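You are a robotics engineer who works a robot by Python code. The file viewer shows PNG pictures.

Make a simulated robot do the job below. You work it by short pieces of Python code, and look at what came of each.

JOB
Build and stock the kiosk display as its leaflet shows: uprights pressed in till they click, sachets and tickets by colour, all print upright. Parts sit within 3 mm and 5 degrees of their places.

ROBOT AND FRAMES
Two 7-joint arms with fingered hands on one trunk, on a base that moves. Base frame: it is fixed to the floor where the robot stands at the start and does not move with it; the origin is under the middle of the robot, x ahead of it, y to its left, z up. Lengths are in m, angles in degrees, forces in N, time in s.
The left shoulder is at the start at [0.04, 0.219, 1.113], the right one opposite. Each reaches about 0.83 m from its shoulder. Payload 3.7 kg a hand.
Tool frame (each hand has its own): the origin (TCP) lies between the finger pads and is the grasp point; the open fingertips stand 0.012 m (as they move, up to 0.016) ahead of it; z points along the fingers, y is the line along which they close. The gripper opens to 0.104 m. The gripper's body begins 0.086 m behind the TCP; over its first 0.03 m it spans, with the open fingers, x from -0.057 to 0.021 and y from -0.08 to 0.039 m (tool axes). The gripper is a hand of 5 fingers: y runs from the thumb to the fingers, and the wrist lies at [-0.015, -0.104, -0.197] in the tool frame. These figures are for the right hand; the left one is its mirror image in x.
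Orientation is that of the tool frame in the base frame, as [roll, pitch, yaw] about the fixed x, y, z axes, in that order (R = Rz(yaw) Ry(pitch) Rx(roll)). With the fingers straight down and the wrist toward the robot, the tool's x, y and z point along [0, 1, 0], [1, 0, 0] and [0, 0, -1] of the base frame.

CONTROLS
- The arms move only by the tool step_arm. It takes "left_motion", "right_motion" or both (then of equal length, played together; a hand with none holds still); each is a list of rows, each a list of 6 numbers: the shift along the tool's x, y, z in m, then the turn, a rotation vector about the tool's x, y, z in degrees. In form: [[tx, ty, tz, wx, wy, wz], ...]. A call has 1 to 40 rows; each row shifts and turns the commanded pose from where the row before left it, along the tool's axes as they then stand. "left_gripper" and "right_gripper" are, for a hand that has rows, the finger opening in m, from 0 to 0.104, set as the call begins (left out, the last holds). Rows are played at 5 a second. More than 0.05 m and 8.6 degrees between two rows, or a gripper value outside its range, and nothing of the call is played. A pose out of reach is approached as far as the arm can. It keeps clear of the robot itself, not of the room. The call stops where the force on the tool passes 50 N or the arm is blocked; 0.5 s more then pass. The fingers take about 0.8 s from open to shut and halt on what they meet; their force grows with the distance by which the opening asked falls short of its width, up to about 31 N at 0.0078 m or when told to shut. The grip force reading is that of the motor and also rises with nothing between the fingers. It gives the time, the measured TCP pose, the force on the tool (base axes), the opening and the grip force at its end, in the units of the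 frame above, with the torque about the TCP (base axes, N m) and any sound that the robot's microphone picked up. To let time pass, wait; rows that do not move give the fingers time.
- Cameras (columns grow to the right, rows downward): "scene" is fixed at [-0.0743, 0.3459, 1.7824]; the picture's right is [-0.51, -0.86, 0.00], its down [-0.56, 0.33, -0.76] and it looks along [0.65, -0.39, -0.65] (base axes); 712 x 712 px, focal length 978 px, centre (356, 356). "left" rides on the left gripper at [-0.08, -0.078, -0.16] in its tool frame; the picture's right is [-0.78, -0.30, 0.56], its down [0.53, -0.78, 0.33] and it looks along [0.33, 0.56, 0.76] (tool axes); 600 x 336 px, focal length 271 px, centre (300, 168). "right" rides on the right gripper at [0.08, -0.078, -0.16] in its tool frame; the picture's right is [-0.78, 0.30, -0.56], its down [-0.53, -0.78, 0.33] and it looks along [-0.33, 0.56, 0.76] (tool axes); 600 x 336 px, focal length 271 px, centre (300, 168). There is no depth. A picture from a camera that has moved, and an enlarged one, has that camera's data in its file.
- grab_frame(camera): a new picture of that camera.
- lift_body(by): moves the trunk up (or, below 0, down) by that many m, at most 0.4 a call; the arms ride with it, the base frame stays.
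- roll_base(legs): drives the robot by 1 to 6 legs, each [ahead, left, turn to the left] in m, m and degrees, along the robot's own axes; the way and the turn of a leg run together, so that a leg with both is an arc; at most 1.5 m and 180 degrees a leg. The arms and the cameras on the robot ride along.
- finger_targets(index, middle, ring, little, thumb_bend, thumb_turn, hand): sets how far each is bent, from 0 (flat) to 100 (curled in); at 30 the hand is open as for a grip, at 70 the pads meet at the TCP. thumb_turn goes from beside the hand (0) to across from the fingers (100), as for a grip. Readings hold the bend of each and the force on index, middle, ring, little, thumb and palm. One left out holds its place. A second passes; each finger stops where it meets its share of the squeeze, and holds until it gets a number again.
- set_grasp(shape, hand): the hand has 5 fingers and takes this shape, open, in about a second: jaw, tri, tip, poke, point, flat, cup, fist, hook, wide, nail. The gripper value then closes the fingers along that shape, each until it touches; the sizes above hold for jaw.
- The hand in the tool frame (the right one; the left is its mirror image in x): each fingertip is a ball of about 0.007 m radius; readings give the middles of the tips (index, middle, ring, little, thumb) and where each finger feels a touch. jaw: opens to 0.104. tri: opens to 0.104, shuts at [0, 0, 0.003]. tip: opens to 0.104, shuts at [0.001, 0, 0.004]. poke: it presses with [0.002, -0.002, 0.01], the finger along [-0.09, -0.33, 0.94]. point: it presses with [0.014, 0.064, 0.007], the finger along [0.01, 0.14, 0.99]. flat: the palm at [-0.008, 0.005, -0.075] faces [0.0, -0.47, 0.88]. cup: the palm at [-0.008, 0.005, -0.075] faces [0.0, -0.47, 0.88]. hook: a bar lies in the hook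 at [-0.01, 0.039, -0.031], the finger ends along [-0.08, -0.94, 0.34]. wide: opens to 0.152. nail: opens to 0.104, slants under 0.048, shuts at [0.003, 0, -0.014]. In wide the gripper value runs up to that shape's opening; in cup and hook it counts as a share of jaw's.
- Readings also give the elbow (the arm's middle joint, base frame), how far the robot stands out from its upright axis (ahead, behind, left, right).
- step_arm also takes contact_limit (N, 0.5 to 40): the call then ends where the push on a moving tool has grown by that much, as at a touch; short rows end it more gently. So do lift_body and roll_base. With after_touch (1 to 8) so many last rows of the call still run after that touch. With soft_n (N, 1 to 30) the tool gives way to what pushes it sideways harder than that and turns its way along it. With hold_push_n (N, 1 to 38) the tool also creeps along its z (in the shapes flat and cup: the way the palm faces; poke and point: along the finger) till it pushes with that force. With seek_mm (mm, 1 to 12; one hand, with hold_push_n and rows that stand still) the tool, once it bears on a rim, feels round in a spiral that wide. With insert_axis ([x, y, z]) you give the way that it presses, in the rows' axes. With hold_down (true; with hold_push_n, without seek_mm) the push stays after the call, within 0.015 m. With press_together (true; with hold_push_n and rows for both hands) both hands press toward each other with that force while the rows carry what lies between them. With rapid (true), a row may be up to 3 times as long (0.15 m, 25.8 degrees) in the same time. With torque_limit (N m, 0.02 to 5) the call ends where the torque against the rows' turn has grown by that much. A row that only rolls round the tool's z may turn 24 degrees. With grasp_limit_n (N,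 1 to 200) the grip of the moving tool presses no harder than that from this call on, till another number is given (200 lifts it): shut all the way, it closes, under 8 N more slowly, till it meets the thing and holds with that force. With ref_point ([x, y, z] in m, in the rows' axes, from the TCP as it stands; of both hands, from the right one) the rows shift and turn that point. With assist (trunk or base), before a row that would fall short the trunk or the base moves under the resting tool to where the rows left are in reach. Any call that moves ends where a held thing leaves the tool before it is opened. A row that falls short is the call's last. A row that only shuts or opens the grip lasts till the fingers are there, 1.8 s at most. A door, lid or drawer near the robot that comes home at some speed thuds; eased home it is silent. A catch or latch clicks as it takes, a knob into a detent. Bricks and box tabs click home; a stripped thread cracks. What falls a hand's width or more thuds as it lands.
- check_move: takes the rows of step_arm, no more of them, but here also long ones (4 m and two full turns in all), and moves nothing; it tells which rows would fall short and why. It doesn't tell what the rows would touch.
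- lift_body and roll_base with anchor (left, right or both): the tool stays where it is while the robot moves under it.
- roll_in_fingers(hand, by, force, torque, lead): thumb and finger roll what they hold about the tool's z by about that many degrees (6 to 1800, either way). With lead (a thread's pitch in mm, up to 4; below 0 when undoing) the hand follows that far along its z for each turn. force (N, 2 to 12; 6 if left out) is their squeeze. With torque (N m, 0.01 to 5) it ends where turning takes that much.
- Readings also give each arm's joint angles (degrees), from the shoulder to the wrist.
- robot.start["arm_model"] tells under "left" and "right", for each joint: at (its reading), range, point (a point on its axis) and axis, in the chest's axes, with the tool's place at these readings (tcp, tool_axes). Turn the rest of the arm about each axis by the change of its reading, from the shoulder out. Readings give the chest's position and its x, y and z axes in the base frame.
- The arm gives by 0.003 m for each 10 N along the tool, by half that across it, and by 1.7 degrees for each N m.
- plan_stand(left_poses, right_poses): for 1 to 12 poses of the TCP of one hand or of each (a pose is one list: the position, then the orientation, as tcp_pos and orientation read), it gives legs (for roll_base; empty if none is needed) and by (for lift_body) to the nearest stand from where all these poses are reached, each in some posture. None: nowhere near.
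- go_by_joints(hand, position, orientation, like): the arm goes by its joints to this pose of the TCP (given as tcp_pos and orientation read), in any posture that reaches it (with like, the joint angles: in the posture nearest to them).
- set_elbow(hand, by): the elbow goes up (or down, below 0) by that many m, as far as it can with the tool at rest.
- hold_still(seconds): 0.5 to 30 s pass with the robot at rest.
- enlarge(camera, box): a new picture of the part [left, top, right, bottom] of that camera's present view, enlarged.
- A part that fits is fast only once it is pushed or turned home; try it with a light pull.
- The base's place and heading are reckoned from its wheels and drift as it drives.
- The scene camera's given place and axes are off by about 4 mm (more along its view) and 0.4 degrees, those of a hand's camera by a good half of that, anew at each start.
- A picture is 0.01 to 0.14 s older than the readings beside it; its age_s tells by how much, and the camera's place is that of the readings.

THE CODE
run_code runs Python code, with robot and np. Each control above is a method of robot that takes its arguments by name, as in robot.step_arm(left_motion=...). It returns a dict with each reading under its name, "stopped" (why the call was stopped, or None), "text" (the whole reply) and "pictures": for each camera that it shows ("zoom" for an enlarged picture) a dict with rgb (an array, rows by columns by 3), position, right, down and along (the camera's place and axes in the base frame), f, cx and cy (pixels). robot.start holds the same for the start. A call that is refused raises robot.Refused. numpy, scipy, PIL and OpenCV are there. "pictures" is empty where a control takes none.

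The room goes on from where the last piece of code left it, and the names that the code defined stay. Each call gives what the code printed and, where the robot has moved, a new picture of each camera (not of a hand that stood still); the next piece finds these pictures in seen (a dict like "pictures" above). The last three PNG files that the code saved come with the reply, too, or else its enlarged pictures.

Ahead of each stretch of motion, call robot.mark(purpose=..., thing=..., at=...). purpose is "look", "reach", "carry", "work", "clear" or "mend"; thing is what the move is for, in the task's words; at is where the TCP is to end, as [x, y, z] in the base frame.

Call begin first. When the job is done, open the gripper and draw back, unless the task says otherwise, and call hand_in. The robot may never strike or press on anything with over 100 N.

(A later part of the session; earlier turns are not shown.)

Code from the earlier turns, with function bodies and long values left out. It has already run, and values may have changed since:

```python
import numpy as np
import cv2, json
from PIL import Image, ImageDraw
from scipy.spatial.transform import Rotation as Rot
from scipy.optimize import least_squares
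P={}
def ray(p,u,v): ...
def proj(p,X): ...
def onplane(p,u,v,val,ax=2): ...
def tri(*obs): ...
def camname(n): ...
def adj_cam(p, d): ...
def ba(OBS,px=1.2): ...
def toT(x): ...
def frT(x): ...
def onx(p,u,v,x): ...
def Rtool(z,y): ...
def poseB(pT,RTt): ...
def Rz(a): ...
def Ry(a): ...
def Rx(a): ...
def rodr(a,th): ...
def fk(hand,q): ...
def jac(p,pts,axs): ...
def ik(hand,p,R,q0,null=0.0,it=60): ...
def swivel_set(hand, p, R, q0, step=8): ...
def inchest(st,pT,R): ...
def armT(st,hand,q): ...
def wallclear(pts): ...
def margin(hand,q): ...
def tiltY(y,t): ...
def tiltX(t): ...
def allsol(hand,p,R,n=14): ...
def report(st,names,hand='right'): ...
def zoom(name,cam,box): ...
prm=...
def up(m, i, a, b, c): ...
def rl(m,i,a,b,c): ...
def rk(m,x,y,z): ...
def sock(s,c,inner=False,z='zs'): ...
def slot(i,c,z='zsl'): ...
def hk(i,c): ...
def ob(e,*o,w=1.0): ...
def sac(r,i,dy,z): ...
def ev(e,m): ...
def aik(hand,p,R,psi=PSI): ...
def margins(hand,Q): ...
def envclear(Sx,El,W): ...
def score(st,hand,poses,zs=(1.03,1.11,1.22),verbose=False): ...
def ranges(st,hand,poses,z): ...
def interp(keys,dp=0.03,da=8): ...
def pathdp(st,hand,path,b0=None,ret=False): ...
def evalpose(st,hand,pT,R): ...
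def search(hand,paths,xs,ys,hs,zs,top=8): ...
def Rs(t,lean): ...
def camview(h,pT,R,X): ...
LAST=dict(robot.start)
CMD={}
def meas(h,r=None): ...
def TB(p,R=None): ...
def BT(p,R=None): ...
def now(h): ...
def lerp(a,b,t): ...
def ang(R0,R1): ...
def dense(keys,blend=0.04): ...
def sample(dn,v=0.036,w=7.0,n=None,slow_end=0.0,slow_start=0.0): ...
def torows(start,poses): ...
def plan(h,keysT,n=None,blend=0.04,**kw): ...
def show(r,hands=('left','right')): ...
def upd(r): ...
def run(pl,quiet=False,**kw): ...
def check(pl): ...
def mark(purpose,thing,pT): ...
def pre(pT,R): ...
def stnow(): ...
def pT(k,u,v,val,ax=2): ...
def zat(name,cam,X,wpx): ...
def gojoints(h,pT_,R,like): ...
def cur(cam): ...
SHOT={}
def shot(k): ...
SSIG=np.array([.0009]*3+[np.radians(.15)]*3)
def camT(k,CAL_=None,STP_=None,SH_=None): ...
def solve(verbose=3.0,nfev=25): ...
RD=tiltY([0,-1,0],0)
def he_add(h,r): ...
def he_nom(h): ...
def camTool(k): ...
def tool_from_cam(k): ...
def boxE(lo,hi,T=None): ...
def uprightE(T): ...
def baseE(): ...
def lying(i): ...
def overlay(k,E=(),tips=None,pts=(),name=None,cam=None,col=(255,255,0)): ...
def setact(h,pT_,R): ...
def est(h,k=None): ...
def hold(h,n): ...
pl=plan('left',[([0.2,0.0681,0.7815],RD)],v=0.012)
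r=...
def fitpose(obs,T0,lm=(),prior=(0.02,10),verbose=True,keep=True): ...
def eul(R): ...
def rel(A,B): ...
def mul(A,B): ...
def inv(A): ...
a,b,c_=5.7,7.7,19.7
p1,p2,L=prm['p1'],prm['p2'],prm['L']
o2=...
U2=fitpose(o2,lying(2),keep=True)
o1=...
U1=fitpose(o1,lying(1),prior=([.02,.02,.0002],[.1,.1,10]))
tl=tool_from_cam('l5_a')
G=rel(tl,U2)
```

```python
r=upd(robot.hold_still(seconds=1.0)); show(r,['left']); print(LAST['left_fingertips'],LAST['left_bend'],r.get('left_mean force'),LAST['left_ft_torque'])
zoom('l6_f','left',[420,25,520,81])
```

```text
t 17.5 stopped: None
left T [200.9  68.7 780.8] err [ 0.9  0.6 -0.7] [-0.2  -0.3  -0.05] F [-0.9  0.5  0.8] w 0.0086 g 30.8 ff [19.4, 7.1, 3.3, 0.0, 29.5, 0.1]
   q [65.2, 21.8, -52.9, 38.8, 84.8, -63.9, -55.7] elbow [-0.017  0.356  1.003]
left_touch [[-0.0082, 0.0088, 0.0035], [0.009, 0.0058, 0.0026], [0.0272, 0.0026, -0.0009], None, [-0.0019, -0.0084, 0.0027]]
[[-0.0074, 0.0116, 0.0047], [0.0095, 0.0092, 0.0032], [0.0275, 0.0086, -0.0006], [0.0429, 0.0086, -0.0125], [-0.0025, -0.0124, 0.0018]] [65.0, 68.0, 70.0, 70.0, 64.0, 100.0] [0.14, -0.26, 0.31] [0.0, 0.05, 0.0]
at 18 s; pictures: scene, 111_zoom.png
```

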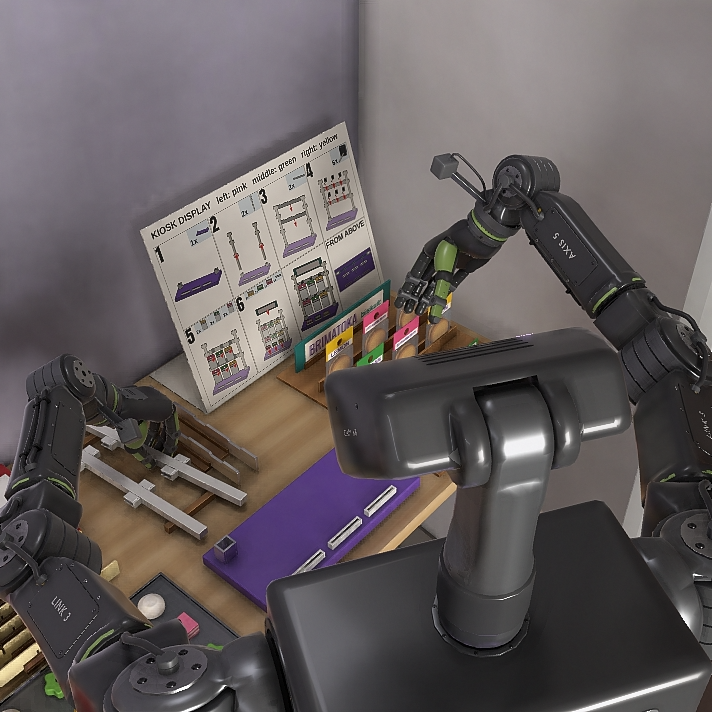

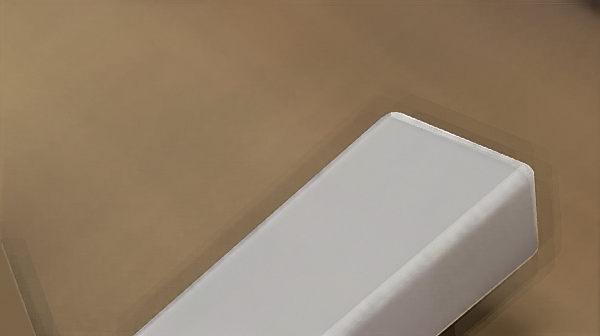

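```python
pl=plan('left',[([0.197,0.068,0.81],RD),([0.17,0.06,0.87],RD)],slow_start=0.03,v=0.025)
mark('carry','upright',[0,-0.124,0.97])
r=run({'left':pl+[pl[-1]]*3}); print(LAST['left_fingertips'],LAST['left_bend'],r.get('left_mean force'),LAST['left_ft_torque'])
zoom('l7_f','left',[420,25,520,81])
```

```text
t 19.6 stopped: None
left T [170.   61.9 868.8] err [-0.   1.9 -1.2] [-0.2  -0.3  -0.05] F [ 0.1  0.8 -1.2] w 0.008 g 31.2 ff [17.1, 6.9, 4.3, 0.1, 28.4, 0.0]
   q [69.4, 29.0, -55.7, 59.2, 84.0, -69.6, -38.1] elbow [-0.002  0.395  1.026]
left_touch [[-0.0083, 0.0062, 0.0043], [0.0092, 0.0061, 0.0033], [0.0267, 0.0039, 0.0006], None, [-0.0017, -0.0094, 0.0024]]
[[-0.007, 0.0106, 0.0041], [0.0095, 0.0092, 0.0032], [0.0281, 0.0088, -0.0003], [0.0429, 0.0086, -0.0125], [-0.0008, -0.0145, 0.0022]] [67.0, 68.0, 69.0, 70.0, 64.0, 100.0] [-0.12, 0.34, -0.95] [-0.02, 0.02, -0.03]
at 20 s; pictures: scene, left, 114_zoom.png
```

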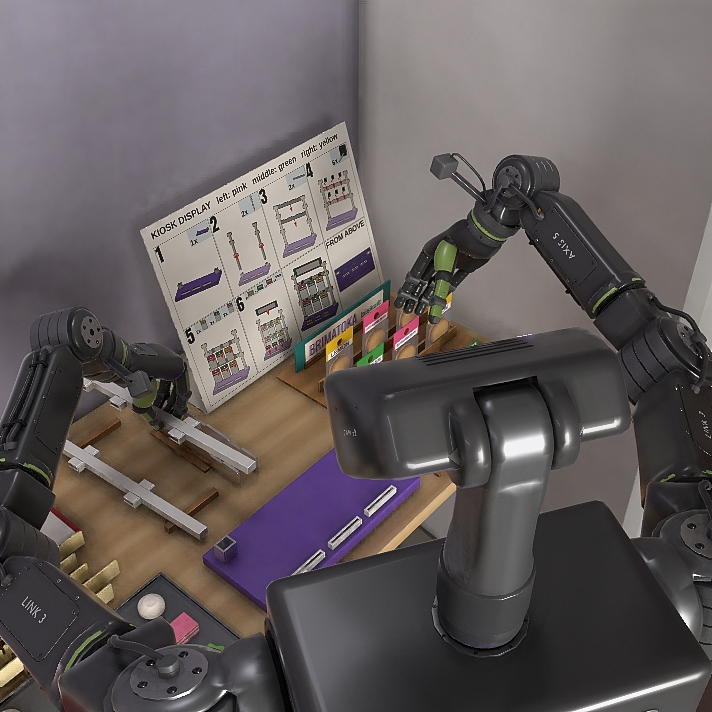

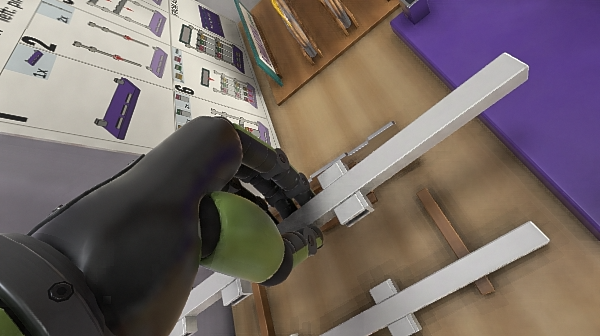

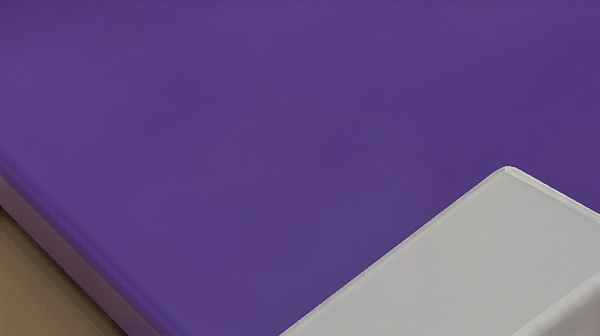

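```python
def footpix():
    g=robot.grab_frame(camera='left')['pictures']['left']['rgb'].astype(int)
    m=(g.min(-1)>110)&(g.max(-1)-g.min(-1)<25); m[:, :440]=0; m[140:]=0; m[:30]=0
    n,lab,st,ce=cv2.connectedComponentsWithStats(m.astype(np.uint8)); i=1+st[1:,4].argmax(); v,u=np.nonzero(lab==i); s=u*0.8-v*0.6; sel=s>s.max()-25
    return np.round([u[sel].mean(),v[sel].mean()],1)
print(footpix())
for i in range(4):
    r=upd(robot.hold_still(seconds=0.5)); print(r['time_s'],footpix(),r['left_finger forces'],r['left_width'],np.array(r['left_fingertips'])[[0,1,2,4]].round(4).tolist())
```

```text
[512.  69.]
20.1 [512.   68.9] [17.1, 6.9, 4.4, 0.1, 28.3, 0.0] 0.008 [[-0.007, 0.0106, 0.0041], [0.0095, 0.0092, 0.0032], [0.0281, 0.0088, -0.0003], [-0.0008, -0.0145, 0.0022]]
20.6 [512.   68.9] [17.0, 6.9, 4.4, 0.0, 28.4, 0.1] 0.008 [[-0.007, 0.0106, 0.0041], [0.0095, 0.0092, 0.0032], [0.0281, 0.0088, -0.0003], [-0.0008, -0.0145, 0.0022]]
21.1 [512.  69.] [17.2, 6.8, 4.4, 0.0, 28.4, 0.0] 0.008 [[-0.007, 0.0106, 0.0041], [0.0095, 0.0092, 0.0032], [0.0281, 0.0088, -0.0003], [-0.0008, -0.0145, 0.0022]]
21.6 [512.1  68.9] [17.0, 6.9, 4.4, 0.0, 28.4, 0.0] 0.008 [[-0.007, 0.0106, 0.0041], [0.0095, 0.0092, 0.0032], [0.0281, 0.0088, -0.0003], [-0.0008, -0.0145, 0.0022]]
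at 22 s; pictures: scene
```

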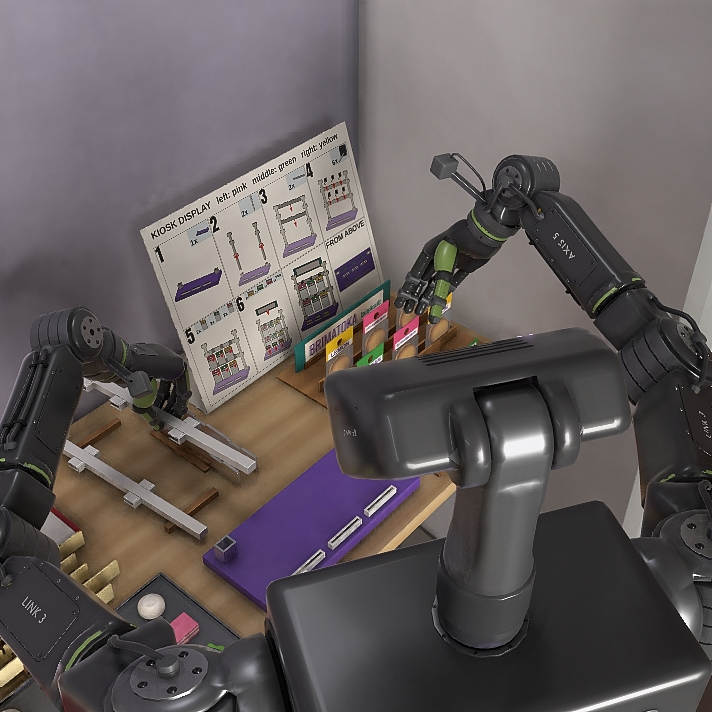

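```python
zoom('l7_f','left',[455,40,555,96]); zoom('l7_p','left',[295,155,425,228]); zoom('s7_up','scene',[75,330,275,530])
```

```text
at 22 s; pictures: 126_zoom.png, 127_zoom.png, 128_zoom.png
```

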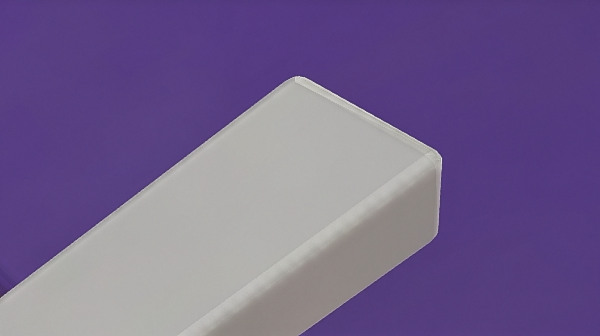

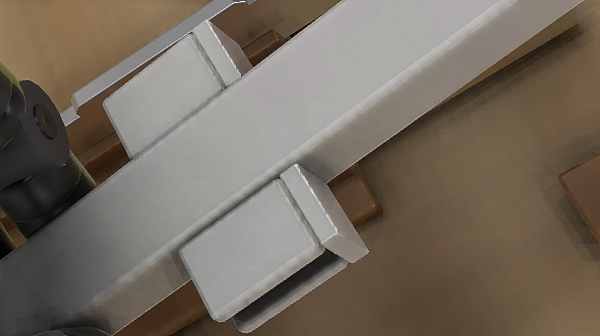

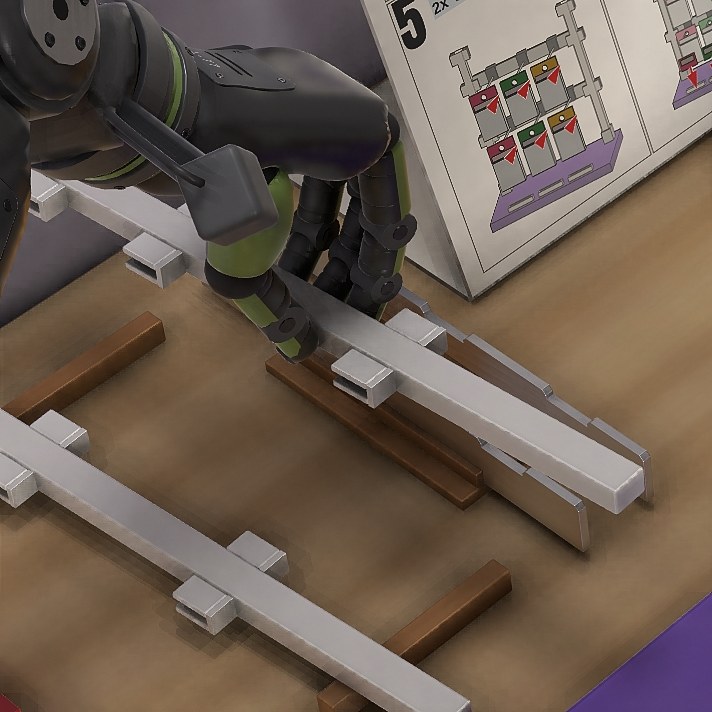

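```python
PD=dict(a=5.7,b=7.7,c=19.7,pa=5.0,p1=126.9,p2=236.,L=301.3,pf=21.,pwl=18.)
def fitpose(obs,T0,lm=(),prior=(0.02,10),verbose=True,keep=True,free={}):
    """obs: (picture, part point mm or expr, u, v); lm: (picture, model expr or T point mm, u, v). Shots get their own small error."""
    ks=sorted(set(o[0] for o in list(obs)+list(lm))); shots=sorted(set(shot(k) for k in ks)-{('scene',)}); fk_=list(free); n0=6+6*len(shots)
    LMx=[(k,ev(e,prm) if isinstance(e,str) else np.array(e,float)/1000,u,v) for k,e,u,v in lm]
    ps=np.broadcast_to(np.array(prior[0],float),3); pa=np.radians(np.broadcast_to(np.array(prior[1],float),3))
    def un(x): return (T0[0]+x[:3]/1000,Rot.from_rotvec(x[3:6]/1000).as_matrix()@T0[1]),{s:x[6+6*j:12+6*j]/1000 for j,s in enumerate(shots)},{**PD,**{k:PD[k]+x[n0+j] for j,k in enumerate(fk_)}}
    def res(x,raw=False):
        T,H,m=un(x); Q={k:camT(k,SH_=H) for k in ks}
        r=[proj(Q[k],T[0]+T[1]@(ev(pt,m) if isinstance(pt,str) else np.array(pt,float)/1000))-[u,v] for k,pt,u,v in obs]+[proj(Q[k],X_)-[u,v] for k,X_,u,v in LMx]
        if raw: return r
        return np.concatenate([np.concatenate(r)/1.5,x[:3]/1000/ps,x[3:6]/1000/pa]+[H[s]/SSIG for s in shots]+[x[n0:]/np.array([free[k] for k in fk_])])
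    s=least_squares(res,np.zeros(n0+len(fk_)),method='lm'); T,H,m=un(s.x)
    if keep: SHOT.update(H); PD.update(m)
    rr=res(s.x,True); sd=np.sqrt(np.diag(np.linalg.inv(s.jac.T@s.jac)))
    if verbose:
        print('fit p',np.round(T[0]*1000,1),'eul',eul(T[1]),'rms %.1f'%np.sqrt(np.mean(np.square(rr))),'sd',sd[:3].round(2),np.degrees(sd[3:6]/1000).round(2),{k:round(float(m[k]),1) for k in fk_})
        for o,e in zip(list(obs)+list(lm),rr):
            if np.abs(e).max()>4: print('   ',o,np.round(e,1))
    return T
o=[('l7_f','-a,-b,0',297,75),('l7_f','-a,b,0',442,154),('l7_f','a,b,0',437,235),
('l7_p','-pa,c,p1',213,319),('l7_p','pa,c,p1',243,334),('l7_p','-pa,-c,p1',102,102),('l7_p','-pa,8,p1',178,251),('l7_p','-pa,8,p1-pf',297,163),('l7_p','-pa,c,p1-pf',338,233),('l7_p','pa,c,p1-pf',369,252),('l7_p','-pa,-c,p1-pf',207,19),('l7_p','-pa,-c,p1-pwl',191,33),('l7_p','-pa,c,p1-pwl',321,247),
('s7_up','-a,b,0',615,490),('s7_up','-a,-b,0',644,467),('s7_up','a,b,0',616,515),('s7_up','-pa,c,p1',332,364),('s7_up','-pa,-c,p1',407,307),('s7_up','-pa,c,p2',122,250),('s7_up','pa,c,p1-pf',372,408),('s7_up','pa,c,p2-pf',162,289)]
tl=tool_from_cam('l7_f')
U=fitpose(o,mul(tl,G),free=dict(pa=1,c=.5,pf=2,pwl=2,a=.2,b=.2))
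tl=tool_from_cam('l7_f'); G=rel(tl,U); print(tl[0],now('left')[0],G[0],eul(U[1]@Ry(-90)))
```

```text
fit p [ 20.9  50.1 869.9] eul [ 96.85  87.29 102.05] rms 1.8 sd [0.56 0.49 0.75] [0.45 0.19 0.14] {'pa': 4.7, 'c': 19.9, 'pf': 20.6, 'pwl': 17.5, 'a': 5.6, 'b': 7.5}
    ('l7_p', 'pa,c,p1-pf', 369, 252) [-4.7  1.6]
[0.1723 0.0624 0.8688] [0.1699 0.0618 0.8687] [-0.1514  0.0123 -0.0015] [2.69 0.32 5.2 ]
at 22 s; pictures: none, as the robot has not moved
```

```python
setact('left',*est('left','l7_f'))
def toolfor(Tpart,G): return mul(Tpart,inv(G))
hover=toolfor((np.array([0,-0.124,0.8057+0.013]),np.eye(3)),G); print(hover[0],hover[1].round(3))
s=BT(*CMD['left']); via=lerp(s,hover,0.45); via=(via[0]+[0,0.015,0.05],via[1],0.08); via2=(hover[0]+[0.004,0.004,0.025],hover[1],0.02)
pl=plan('left',[via,via2,hover],slow_end=0.05,w=6)
for p,R in pl:
    T=mul(BT(p,R),G); print(BT(p).round(3),'foot',T[0].round(3),'head',(T[0]+T[1]@[0,0,0.301]).round(3))
check({'left':pl})
```

```text
[ 0.0002 -0.1255  0.9706] [[-0.012 -0.049  0.999]
 [-0.09  -0.995 -0.05 ]
 [ 0.996 -0.091  0.008]]
[0.167 0.058 0.874] foot [0.015 0.046 0.869] head [0.315 0.073 0.88 ]
[0.157 0.049 0.886] foot [0.007 0.039 0.868] head [0.304 0.063 0.905]
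[0.146 0.04  0.9  ] foot [-0.002  0.03   0.866] head [0.291 0.052 0.933]
[0.135 0.03  0.913] foot [-0.008  0.021  0.865] head [0.276 0.041 0.961]
[0.125 0.02  0.926] foot [-0.014  0.012  0.864] head [0.26  0.031 0.987]
[0.114 0.01  0.938] foot [-0.018  0.003  0.862] head [0.243 0.019 1.012]
[ 0.103 -0.001  0.948] foot [-0.02  -0.007  0.859] head [0.224 0.007 1.035]
[ 0.093 -0.013  0.956] foot [-0.021 -0.017  0.856] head [ 0.204 -0.005  1.055]
[ 0.082 -0.024  0.964] foot [-0.021 -0.028  0.853] head [ 0.184 -0.018  1.073]
[ 0.072 -0.037  0.97 ] foot [-0.02  -0.039  0.849] head [ 0.162 -0.031  1.089]
[ 0.061 -0.049  0.975] foot [-0.018 -0.051  0.846] head [ 0.139 -0.044  1.102]
[ 0.051 -0.062  0.979] foot [-0.015 -0.063  0.843] head [ 0.116 -0.058  1.114]
[ 0.041 -0.075  0.983] foot [-0.012 -0.075  0.84 ] head [ 0.092 -0.072  1.123]
[ 0.03  -0.088  0.987] foot [-0.008 -0.088  0.84 ] head [ 0.067 -0.086  1.131]
[ 0.02  -0.101  0.99 ] foot [-0.003 -0.1    0.84 ] head [ 0.043 -0.099  1.138]
[ 0.01  -0.115  0.992] foot [ 0.001 -0.113  0.841] head [ 0.017 -0.113  1.141]
[ 0.002 -0.124  0.982] foot [ 0.002 -0.122  0.83 ] head [ 0.002 -0.122  1.131]
[ 0.001 -0.125  0.973] foot [ 0.    -0.124  0.821] head [ 0.    -0.124  1.122]
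[ 0.    -0.126  0.971] foot [ 0.    -0.124  0.819] head [ 0.    -0.124  1.12 ]
{'left': 19} every row is in reach
at 22 s; pictures: scene
```

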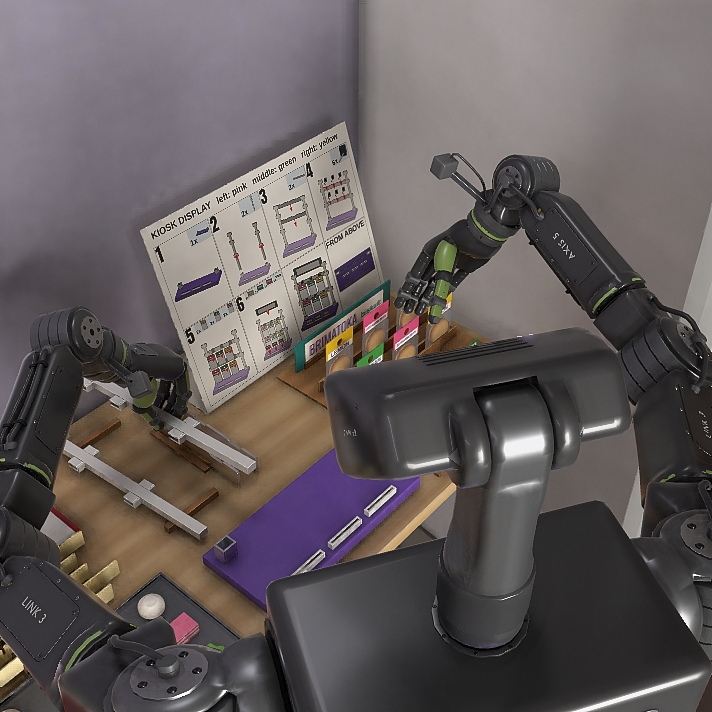

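```python
mark('carry','upright',hover[0])
r=run({'left':pl+[pl[-1]]*2}); print(LAST['left_fingertips'],r.get('left_mean force'))
zat('l8_f','left',[0,-0.124,0.808],110); zat('r8_f','right',[0,-0.124,0.81],100); zat('l8_p','left',[0,-0.124,0.93],140)
```

```text
t 26.6 stopped: None
left T [  -0.2 -127.4  970.4] err [-0.5 -1.8 -0.2] [ 0.21  0.26 -0.1 ] F [ 0.2  0.6 -0.8] w 0.0078 g 31.5 ff [17.8, 7.1, 3.9, 0.1, 29.0, 0.0]
   q [74.9, 1.2, -95.6, 90.2, -13.0, -82.3, 0.9] elbow [-0.052  0.249  1.031]
left_touch [[-0.006, 0.0081, 0.004], [0.0098, 0.0053, 0.0038], [0.0265, 0.0028, 0.0003], None, [-0.0009, -0.0089, 0.0021]]
[[-0.0055, 0.0113, 0.0041], [0.0099, 0.0099, 0.0042], [0.0266, 0.0088, 0.0002], [0.0429, 0.0086, -0.0125], [-0.0008, -0.0145, 0.0022]] [0.02, -0.05, -1.16]
at 27 s; pictures: scene, left, 133_zoom.png, 135_zoom.png, 137_zoom.png
```

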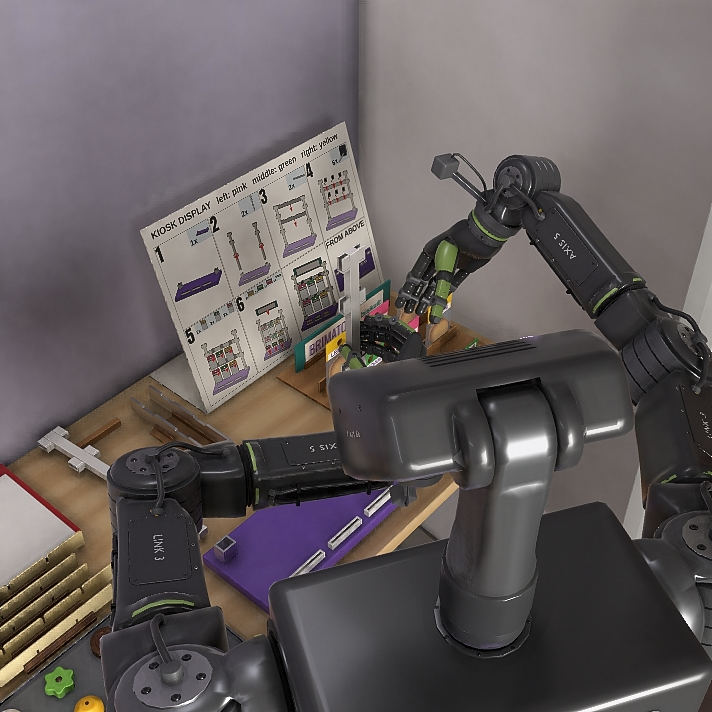

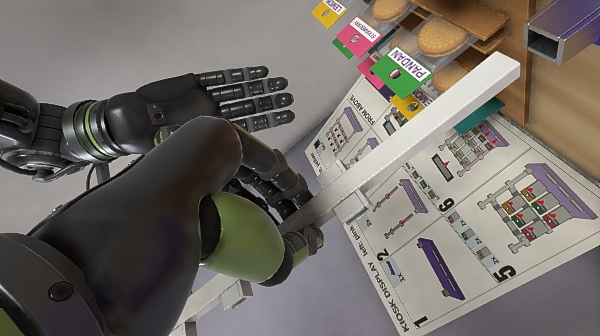

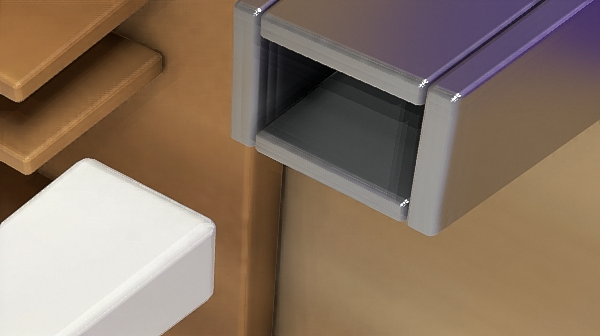

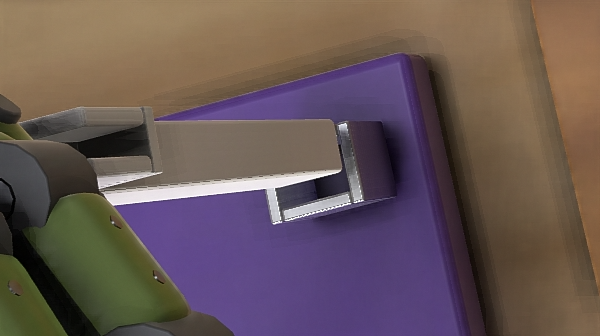

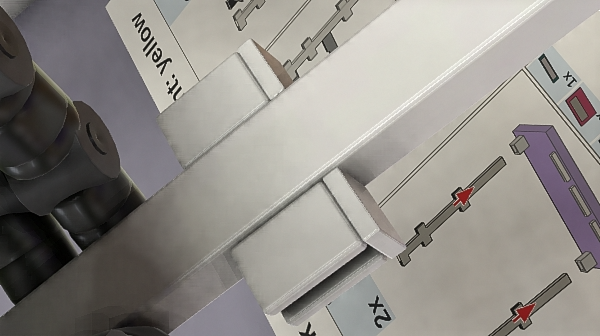

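```python
zat('s8_h','scene',[0,-0.124,1.08],110)
```

```text
at 27 s; pictures: 140_zoom.png
```

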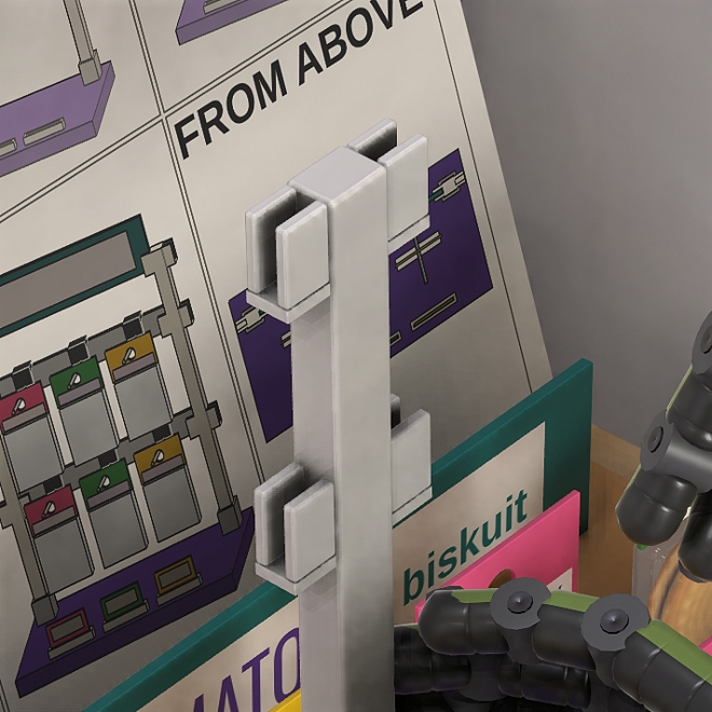

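```python
o=[('l8_f','-a,-b,0',86,157),('l8_f','-a,b,0',216,222),('l8_f','a,b,0',212,294),
('r8_f','a,-b,0',333,120),('r8_f','-a,-b,0',342,170),('r8_f','pa,-c,p1-pf',152,107),('r8_f','-pa,-c,p1-pf',162,172),
('l8_p','-pa,c,p1',266,315),('l8_p','pa,c,p1',292,324),('l8_p','-pa,-c,p1',157,117),('l8_p','-pa,8,p1',231,252),('l8_p','-pa,8,p1-pf',337,166),('l8_p','-pa,c,p1-pf',379,232),('l8_p','pa,c,p1-pf',406,246),('l8_p','-pa,-c,p1-pf',250,38),
('s8_h','a,b,L',290,182),('s8_h','a,-b,L',340,145),('s8_h','-a,-b,L',386,168),('s8_h','-a,b,L',336,204),('s8_h','pa,c,L',245,213),('s8_h','-pa,-c,L',428,138),('s8_h','pa,c,p2',254,488),('s8_h','-pa,-c,p2',430,413),('s8_h','-pa,c,p2-pf',295,592)]
lm=[('l8_f',sock(-1,'FR'),236,5),('l8_f',sock(-1,'BR'),231,138),('l8_f',sock(-1,'FL'),451,100),('l8_f',sock(-1,'BL'),437,236),('l8_f',sock(-1,'FR',1),262,38),('l8_f',sock(-1,'FL',1),424,107),('l8_f',sock(-1,'BL',1),409,201),('l8_f',sock(-1,'BR',1),256,133),
('r8_f',sock(-1,'BR'),347,122),('r8_f',sock(-1,'FR'),364,201),('r8_f',sock(-1,'FL'),272,226),('r8_f',sock(-1,'BR',z='zb'),382,121),('r8_f',sock(-1,'FR',z='zb'),396,196)]
U=fitpose(o,(np.array([0,-0.124,0.8187]),np.eye(3)),lm,free=dict(pa=.3,c=.3,pf=.5,a=.1,b=.1,L=1,p2=1))
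tl=tool_from_cam('l8_f'); print(tl[0],now('left')[0],rel(tl,U)[0],G[0])
overlay('l8_f',uprightE(U)+baseE()); overlay('r8_f',uprightE(U)+baseE())
```

```text
fit p [   3.3 -129.1  819.8] eul [-1.43 -0.16 -0.92] rms 2.0 sd [0.21 0.14 0.14] [0.09 0.09 0.32] {'pa': 4.9, 'c': 19.7, 'pf': 20.4, 'a': 5.6, 'b': 7.5, 'L': 301.7, 'p2': 237.2}
    ('l8_p', 'pa,c,p1', 292, 324) [4.  2.2]
    ('s8_h', 'pa,c,p2', 254, 488) [ 0.1 -5.3]
    ('s8_h', '-pa,-c,p2', 430, 413) [ 0.2 -4.4]
    ('s8_h', '-pa,c,p2-pf', 295, 592) [ 1.  -4.7]
    ('l8_f', '[-1*sox,-1*sy+1*soy,zs]', 451, 100) [ 5.9 -1.5]
    ('l8_f', '[1*sox,-1*sy+1*soy,zs]', 437, 236) [-5.   1.6]
[ 0.0017 -0.1262  0.9715] [-0.0002 -0.1274  0.9704] [-0.1508  0.0172  0.0004] [-0.1514  0.0123 -0.0015]
at 27 s; pictures: ov_l8_f.png, ov_r8_f.png
```

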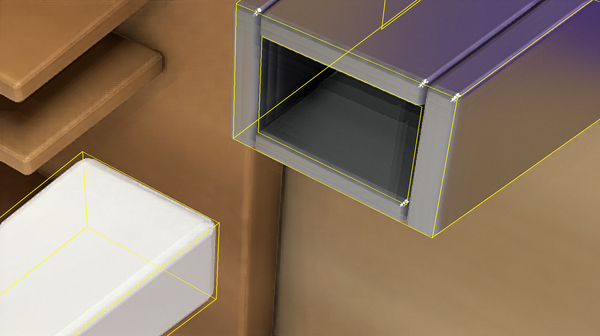

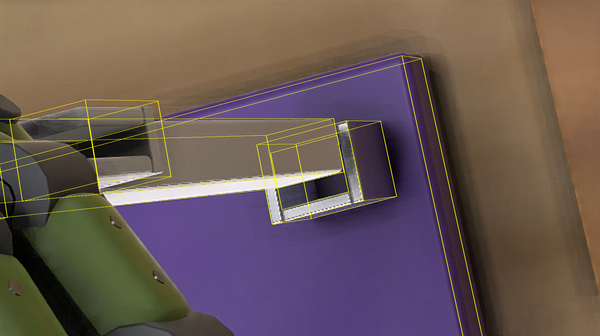

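```python
def place_to(h,k,Tnow,Tgoal,**kw):
    tl=tool_from_cam(k); setact(h,*tl); g=rel(tl,Tnow); return plan(h,[toolfor(Tgoal,g)],**kw),g
goal=(np.array([0,-0.124,0.8082]),np.eye(3))
pl,G=place_to('left','l8_f',U,goal,v=0.006)
r=run({'left':pl+[pl[-1]]})
zat('l9_f','left',[0,-0.124,0.806],100); zat('r9_f','right',[0,-0.124,0.806],100)
overlay('l9_f',uprightE(goal)+baseE()); 
```

```text
t 27.7 stopped: None
left T [  -4.5 -123.7  959. ] err [-3.3  1.3 -1. ] [-0.09  0.4  -0.06] F [-0.4 -0.4 -0.7] w 0.0078 g 30.8 ff [17.8, 7.1, 3.9, 0.1, 29.0, 0.0]
   q [74.5, 0.2, -96.9, 89.4, -12.3, -83.7, 1.2] elbow [-0.057  0.244  1.028]
left_touch [[-0.0066, 0.0068, 0.0038], [0.0107, 0.0048, 0.004], [0.0273, 0.0032, 0.0007], None, [-0.0014, -0.0088, 0.0015]]
at 28 s; pictures: scene, left, ov_l9_f.png
```

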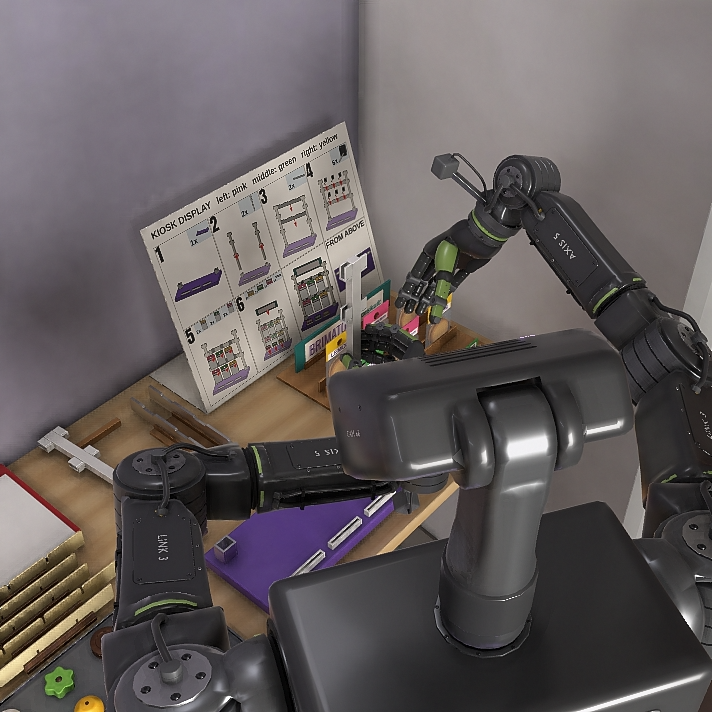

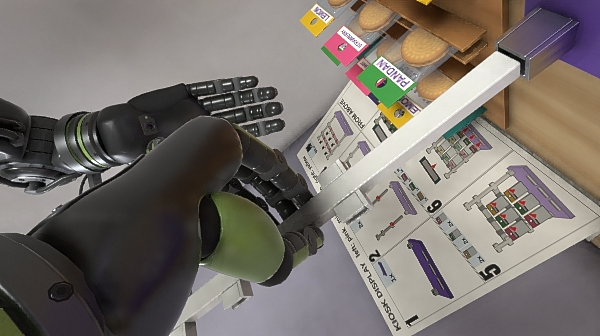

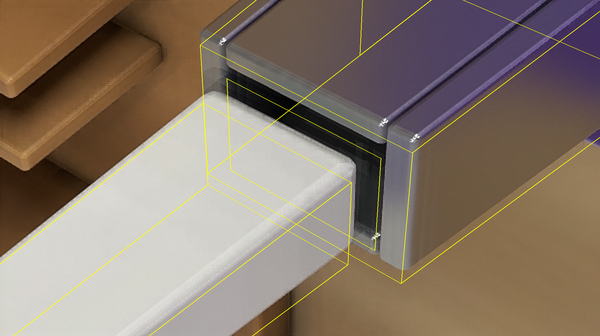

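```python
def view(*ks):
    for k in ks: Image.fromarray(P[k]['rgb']).save('v_%s.png'%k)
view('l9_f','r9_f')
```

```text
at 28 s; pictures: v_l9_f.png, v_r9_f.png
```

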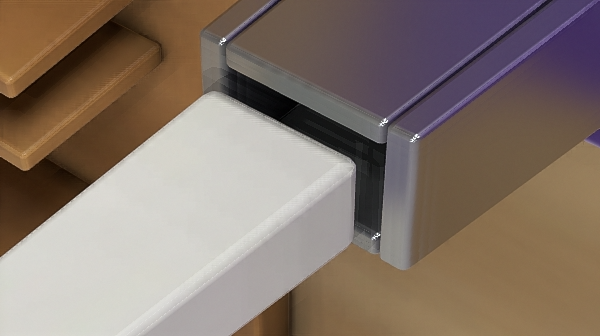

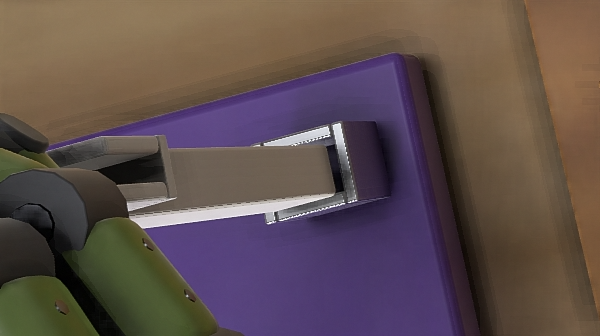

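```python
o=[('l9_f','-a,-b,0',211,90),('l9_f','-a,b,0',356,163),('l9_f','a,b,0',351,243),('r9_f','a,-b,0',326,145),('r9_f','-a,-b,0',335,194),('r9_f','pa,-c,p1-pf',165,135),('r9_f','-pa,-c,p1-pf',177,199)]
lm=[('l9_f',sock(-1,'FR'),201,34),('l9_f',sock(-1,'FL'),416,142),('l9_f',sock(-1,'BL'),405,271),('l9_f',sock(-1,'FR',1),227,66),('l9_f',sock(-1,'FL',1),386,144),
('r9_f',sock(-1,'BR'),341,122),('r9_f',sock(-1,'FR'),358,201),('r9_f',sock(-1,'FL'),266,225),('r9_f',sock(-1,'BR',z='zb'),376,121),('r9_f',sock(-1,'FR',z='zb'),390,196)]
U=fitpose(o,goal,lm,prior=(0.003,0.5))
```

```text
fit p [  -1.  -123.7  808.1] eul [-0.41 -0.   -0.04] rms 1.1 sd [0.23 0.15 0.14] [0.16 0.17 0.4 ] {}
at 28 s; pictures: none, as the robot has not moved
```

```python
pl,G=place_to('left','l9_f',U,(np.array([0,-0.124,0.8075]),np.eye(3)),v=0.004)
t1=BT(*pl[-1]); 
down=[TB(t1[0]-[0,0,0.004*k],t1[1]) for k in range(1,8)]
mark('work','upright pressed into its socket',t1[0]-[0,0,0.027])
z0=now('left')[0][2]
r=run({'left':pl+down},contact_limit=4); print(r['text'].split('\n')[0:2],(z0-now('left')[0][2])*1000)
zat('l10_f','left',[0,-0.124,0.806],130)
```

```text
t 30.2 stopped: stopped in row 8 (left hand): the force on the tool changed by as much as was asked; the commanded pose now lies on the row's line, as far along as the tool got
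left T [  -1.5 -126.9  932.5] err [0. 0. 0.] [0. 0. 0.] F [0.5 0.2 1.9] w 0.0077 g 30.4 ff [17.9, 7.2, 4.1, 0.1, 29.2, 0.0]
   q [71.9, -0.6, -98.6, 86.2, -15.0, -82.2, 3.0] elbow [-0.065  0.24   1.014]
left_touch [[-0.0063, 0.0074, 0.0037], [0.0102, 0.0048, 0.0046], [0.0267, 0.0033, -0.0002], None, [0.0001, -0.0092, 0.0016]]
['time_s: 30.2', 'left_tcp_pos: [0.7612, -0.1455, 0.9325]'] 26.499999999999968
at 30 s; pictures: scene, left, 149_zoom.png
```

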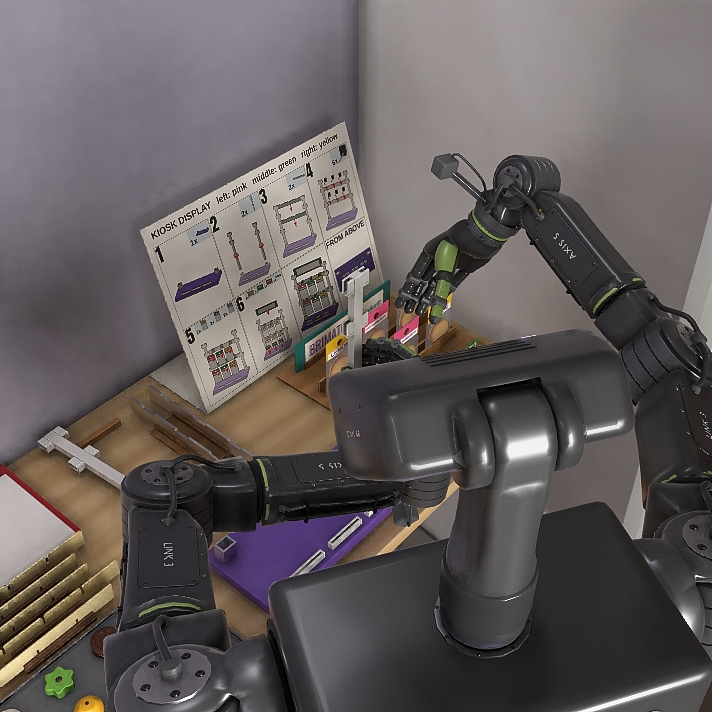

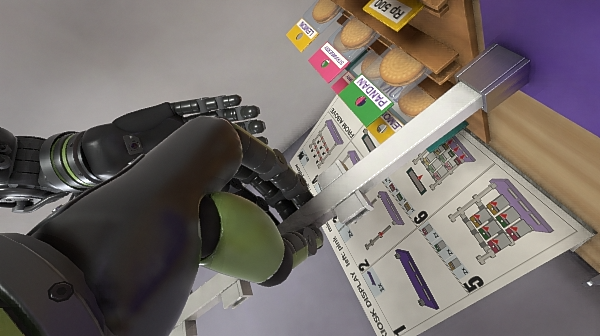

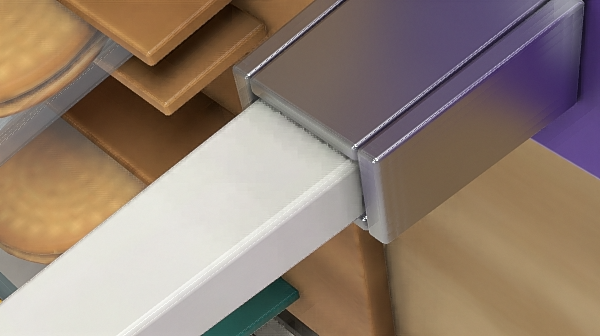

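```python
def nudge(h,dT,n=1):
    p,R=BT(*CMD[h]); return [TB(p+np.array(dT,float)*k/n,R) for k in range(1,n+1)]
z0=now('left')[0][2]
r=run({'left':nudge('left',[0,0,-0.008],8)},contact_limit=20); print([k for k in r if k not in robot.start],(z0-now('left')[0][2])*1000)
print([l for l in r['text'].split('\n') if not l.startswith(('left_','right'))])
```

```text
t 32.1 stopped: None
left T [  -2.9 -126.2  930.4] err [-1.4  0.7  5.9] [-0.36 -0.51 -0.13] F [-2.1  0.8 12. ] w 0.0075 g 31.3 ff [18.4, 7.3, 3.8, 0.0, 30.8, 0.0]
   q [71.3, -0.6, -98.9, 85.7, -16.2, -81.9, 3.5] elbow [-0.063  0.24   1.011]
left_touch [[-0.0058, 0.0068, 0.0041], [0.0104, 0.005, 0.004], [0.026, 0.0042, -0.0001], None, [0.0006, -0.0099, 0.0023]]
heard snap
['left_touch', "left joints allow a turn about the tool's z of", 'heard'] 2.0999999999999908
['time_s: 32.1', "left joints allow a turn about the tool's z of: [80.0, -80.0]", 'trunk travel left (down, up): [-0.353, 0.118]', 'robot x, y, heading: [0.2064, 0.0671, -13.1]', 'stands out: [0.706, 0.372, 0.272, 0.43]', 'chest position: [0.2101, 0.0662, 1.1139]', 'chest axes: [[0.9744, -0.2247, -0.0013], [0.2247, 0.9744, 0.0013], [0.001, -0.0015, 1.0]]', 'heard: snap']
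at 32 s; pictures: scene
```

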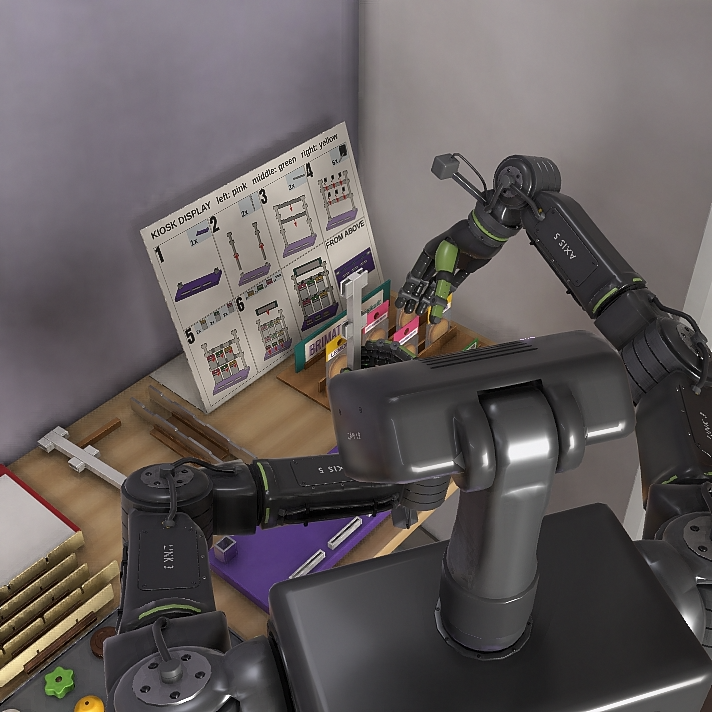

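```python
mark('work','light pull on the upright',now('left')[0]+[0,0,0.003])
r=run({'left':nudge('left',[0,0,0.0095],5)+nudge('left',[0,0,0.0095],1)*2}); print(r.get('left_mean force'),r.get('heard'))
```

```text
t 33.6 stopped: None
left T [  -4.4 -125.8  933.6] err [-2.9  1.1 -0.4] [0.11 0.14 0.01] F [ 0.1 -2.5 -4.6] w 0.0074 g 31.5 ff [19.9, 7.4, 3.2, 0.0, 27.4, 0.0]
   q [71.7, -0.2, -98.4, 87.0, -15.1, -82.5, 2.6] elbow [-0.063  0.24   1.012]
left_touch [[-0.0057, 0.0075, 0.0036], [0.0091, 0.0058, 0.0038], [0.0257, 0.004, 0.0], None, [-0.001, -0.0079, 0.0035]]
[0.97, -2.06, -4.04] None
at 34 s; pictures: scene
```

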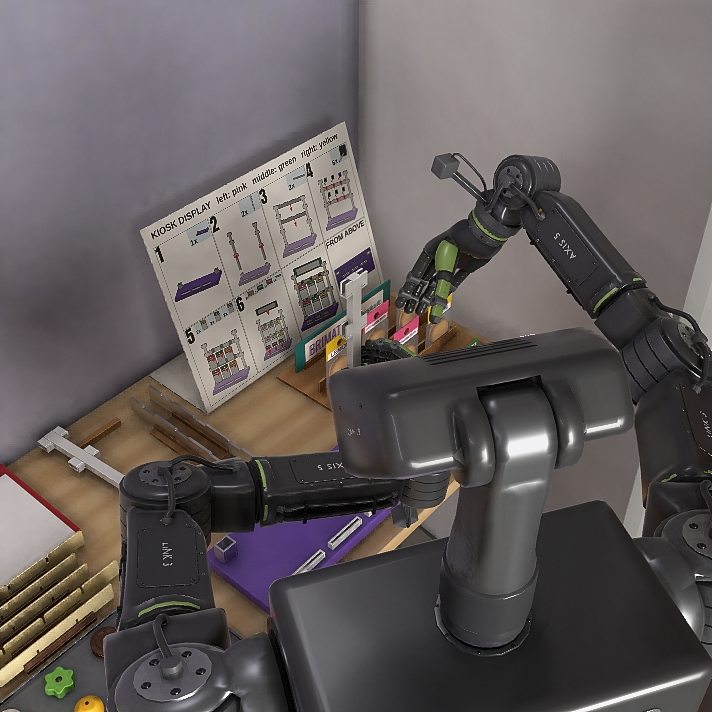

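```python
mark('clear','upright',[-0.04,-0.12,0.935])
r=run({'left':nudge('left',[0,0,-0.0015],1)+nudge('left',[0,0,-0.0015],1)},left_gripper=0.034)
o1=[('s7_up','-pa,c,p1',174,596),('s7_up','-pa,-c,p1',247,531),('s7_up','-pa,-c,p2',48,409),('s7_up','pa,c,p1-pf',214,635),('s7_up','pa,c,p2-pf',17,506)]
U1=fitpose(o1,U1,prior=([.02,.02,.0002],[.1,.1,10])); a1=eul(U1[1]@Ry(-90))[2]; g1=U1[0]+U1[1]@[0,0,0.150]; print(a1,g1)
setact('left',*est('left')); s=BT(*CMD['left']); R1=Rz(a1)@RD
keys=[(s[0]+[-0.045,0.0,0.003],s[1],0.012),([-0.035,-0.03,0.945],tiltY([0,-1,0],75),0.04),([0.12,0.10,0.92],Rz(a1)@tiltY([0,-1,0],15),0.06),([g1[0],g1[1],0.85],R1,0.03),([g1[0],g1[1],0.808],R1)]
pl=plan('left',keys,slow_start=0.03,slow_end=0.04)
if check({'left':pl}):
    mark('reach','second upright',[g1[0],g1[1],0.782])
    r=run({'left':pl})
    k=zat('l11_a','left',g1+[-0.02,0,0],170); overlay('l11_a',uprightE(U1),LAST['left_fingertips'])
```

```text
t 35.1 stopped: None
left T [  -2.7 -126.3  931.1] err [-1.3  0.6 -1.4] [0.1  0.01 0.  ] F [-0.3  0.4  0.2] w 0.0359 g 0.1 ff [0.0, 0.0, 0.0, 0.1, 0.0, 0.0]
   q [71.5, -0.5, -98.4, 86.3, -15.4, -82.2, 2.8] elbow [-0.063  0.24   1.011]
fit p [ 50.7 117.8 778.9] eul [-31.02  89.96 -26.19] rms 1.5 sd [0.44 0.82 0.2 ] [0.1  0.1  0.27] {}
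4.83 [0.2002 0.1304 0.7789]
{'left': 20} every row is in reach
t 39.8 stopped: None
left T [200.1 132.6 807.9] err [-0.   2.2 -0.1] [-0.09 -0.11  0.12] F [ 0.5 -0.4 -0.9] w 0.0361 g 0.0 ff [0.1, 0.0, 0.1, 0.0, 0.0, 0.1]
   q [57.0, 32.8, -41.5, 59.4, 76.7, -70.1, -44.1] elbow [-0.019  0.429  0.981]
at 40 s; pictures: scene, left, ov_l11_a.png
```

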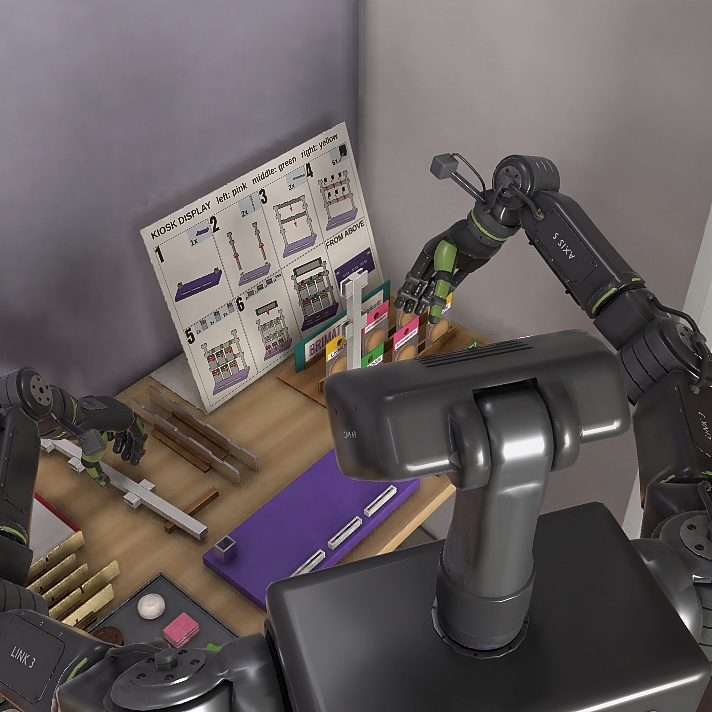

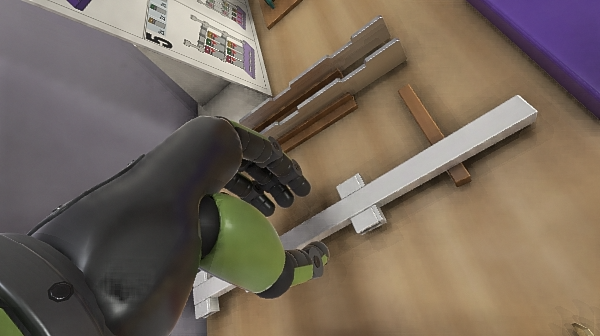

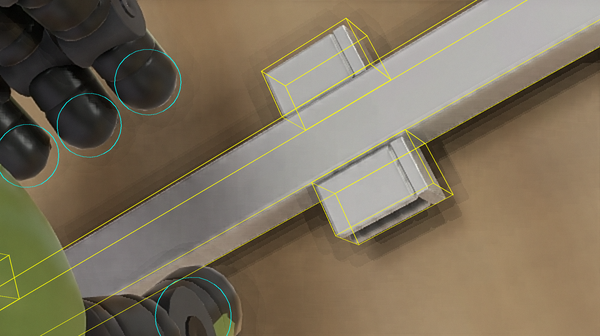

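```python
setact('left',*est('left','l11_a'))
r=run({'left':plan('left',[([g1[0],g1[1],0.782],R1)],v=0.012)},contact_limit=8)
if not r['stopped']:
    r=run({'left':hold('left',1)},left_gripper=0.0,grasp_limit_n=18)
    pl=plan('left',[([g1[0]-0.003,g1[1],0.81],R1),([0.175,0.128,0.865],R1)],slow_start=0.03,v=0.025)
    mark('carry','second upright',[0,0.124,0.97])
    r=run({'left':pl+[pl[-1]]*3}); print(LAST['left_fingertips'],r.get('left_mean force'))
    zoom('l12_f','left',[465,50,565,106]); zoom('l12_p','left',[295,155,425,228]); zoom('s12_up','scene',[30,370,230,570])
```

```text
t 41.3 stopped: None
left T [198.9 129.  781.7] err [-1.3 -1.4 -0.3] [-0.09 -0.11  0.12] F [0.  0.1 0.1] w 0.0361 g 0.1 ff [0.0, 0.0, 0.0, 0.0, 0.1, 0.0]
   q [55.3, 31.4, -41.5, 56.7, 76.3, -67.6, -46.6] elbow [-0.025  0.421  0.968]
t 42.8 stopped: None
left T [198.7 130.1 783.3] err [-1.4 -0.3  1.3] [-0.09 -0.11  0.12] F [ 0.8 -0.6  1.1] w 0.0139 g 6.0 ff [0.0, 1.3, 0.0, 0.1, 0.6, 0.1]
   q [55.4, 31.4, -41.5, 56.7, 76.3, -67.7, -46.6] elbow [-0.025  0.421  0.968]
left_touch [None, [0.0108, 0.0033, 0.0046], None, None, [-0.0002, -0.0122, 0.0024]]
t 44.8 stopped: None
left T [172.  126.9 866.1] err [-3.  -1.1  1.1] [-0.09 -0.11  0.12] F [ 0.   0.4 -0.8] w 0.0074 g 18.1 ff [10.9, 5.6, 0.4, 0.0, 16.6, 0.0]
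   q [59.2, 36.9, -42.5, 72.0, 77.0, -74.6, -33.1] elbow [-0.013  0.446  0.995]
left_touch [[-0.0051, 0.0054, 0.004], [0.0106, 0.0045, 0.004], [0.0275, 0.004, -0.0005], None, [0.0, -0.0119, 0.0031]]
[[-0.0051, 0.0089, 0.004], [0.0107, 0.0096, 0.0041], [0.0271, 0.0097, -0.0002], [0.0415, 0.004, -0.0121], [0.0, -0.0163, 0.0023]] [-0.4, -0.28, -0.81]
at 45 s; pictures: scene, left, 165_zoom.png, 166_zoom.png, 167_zoom.png
```

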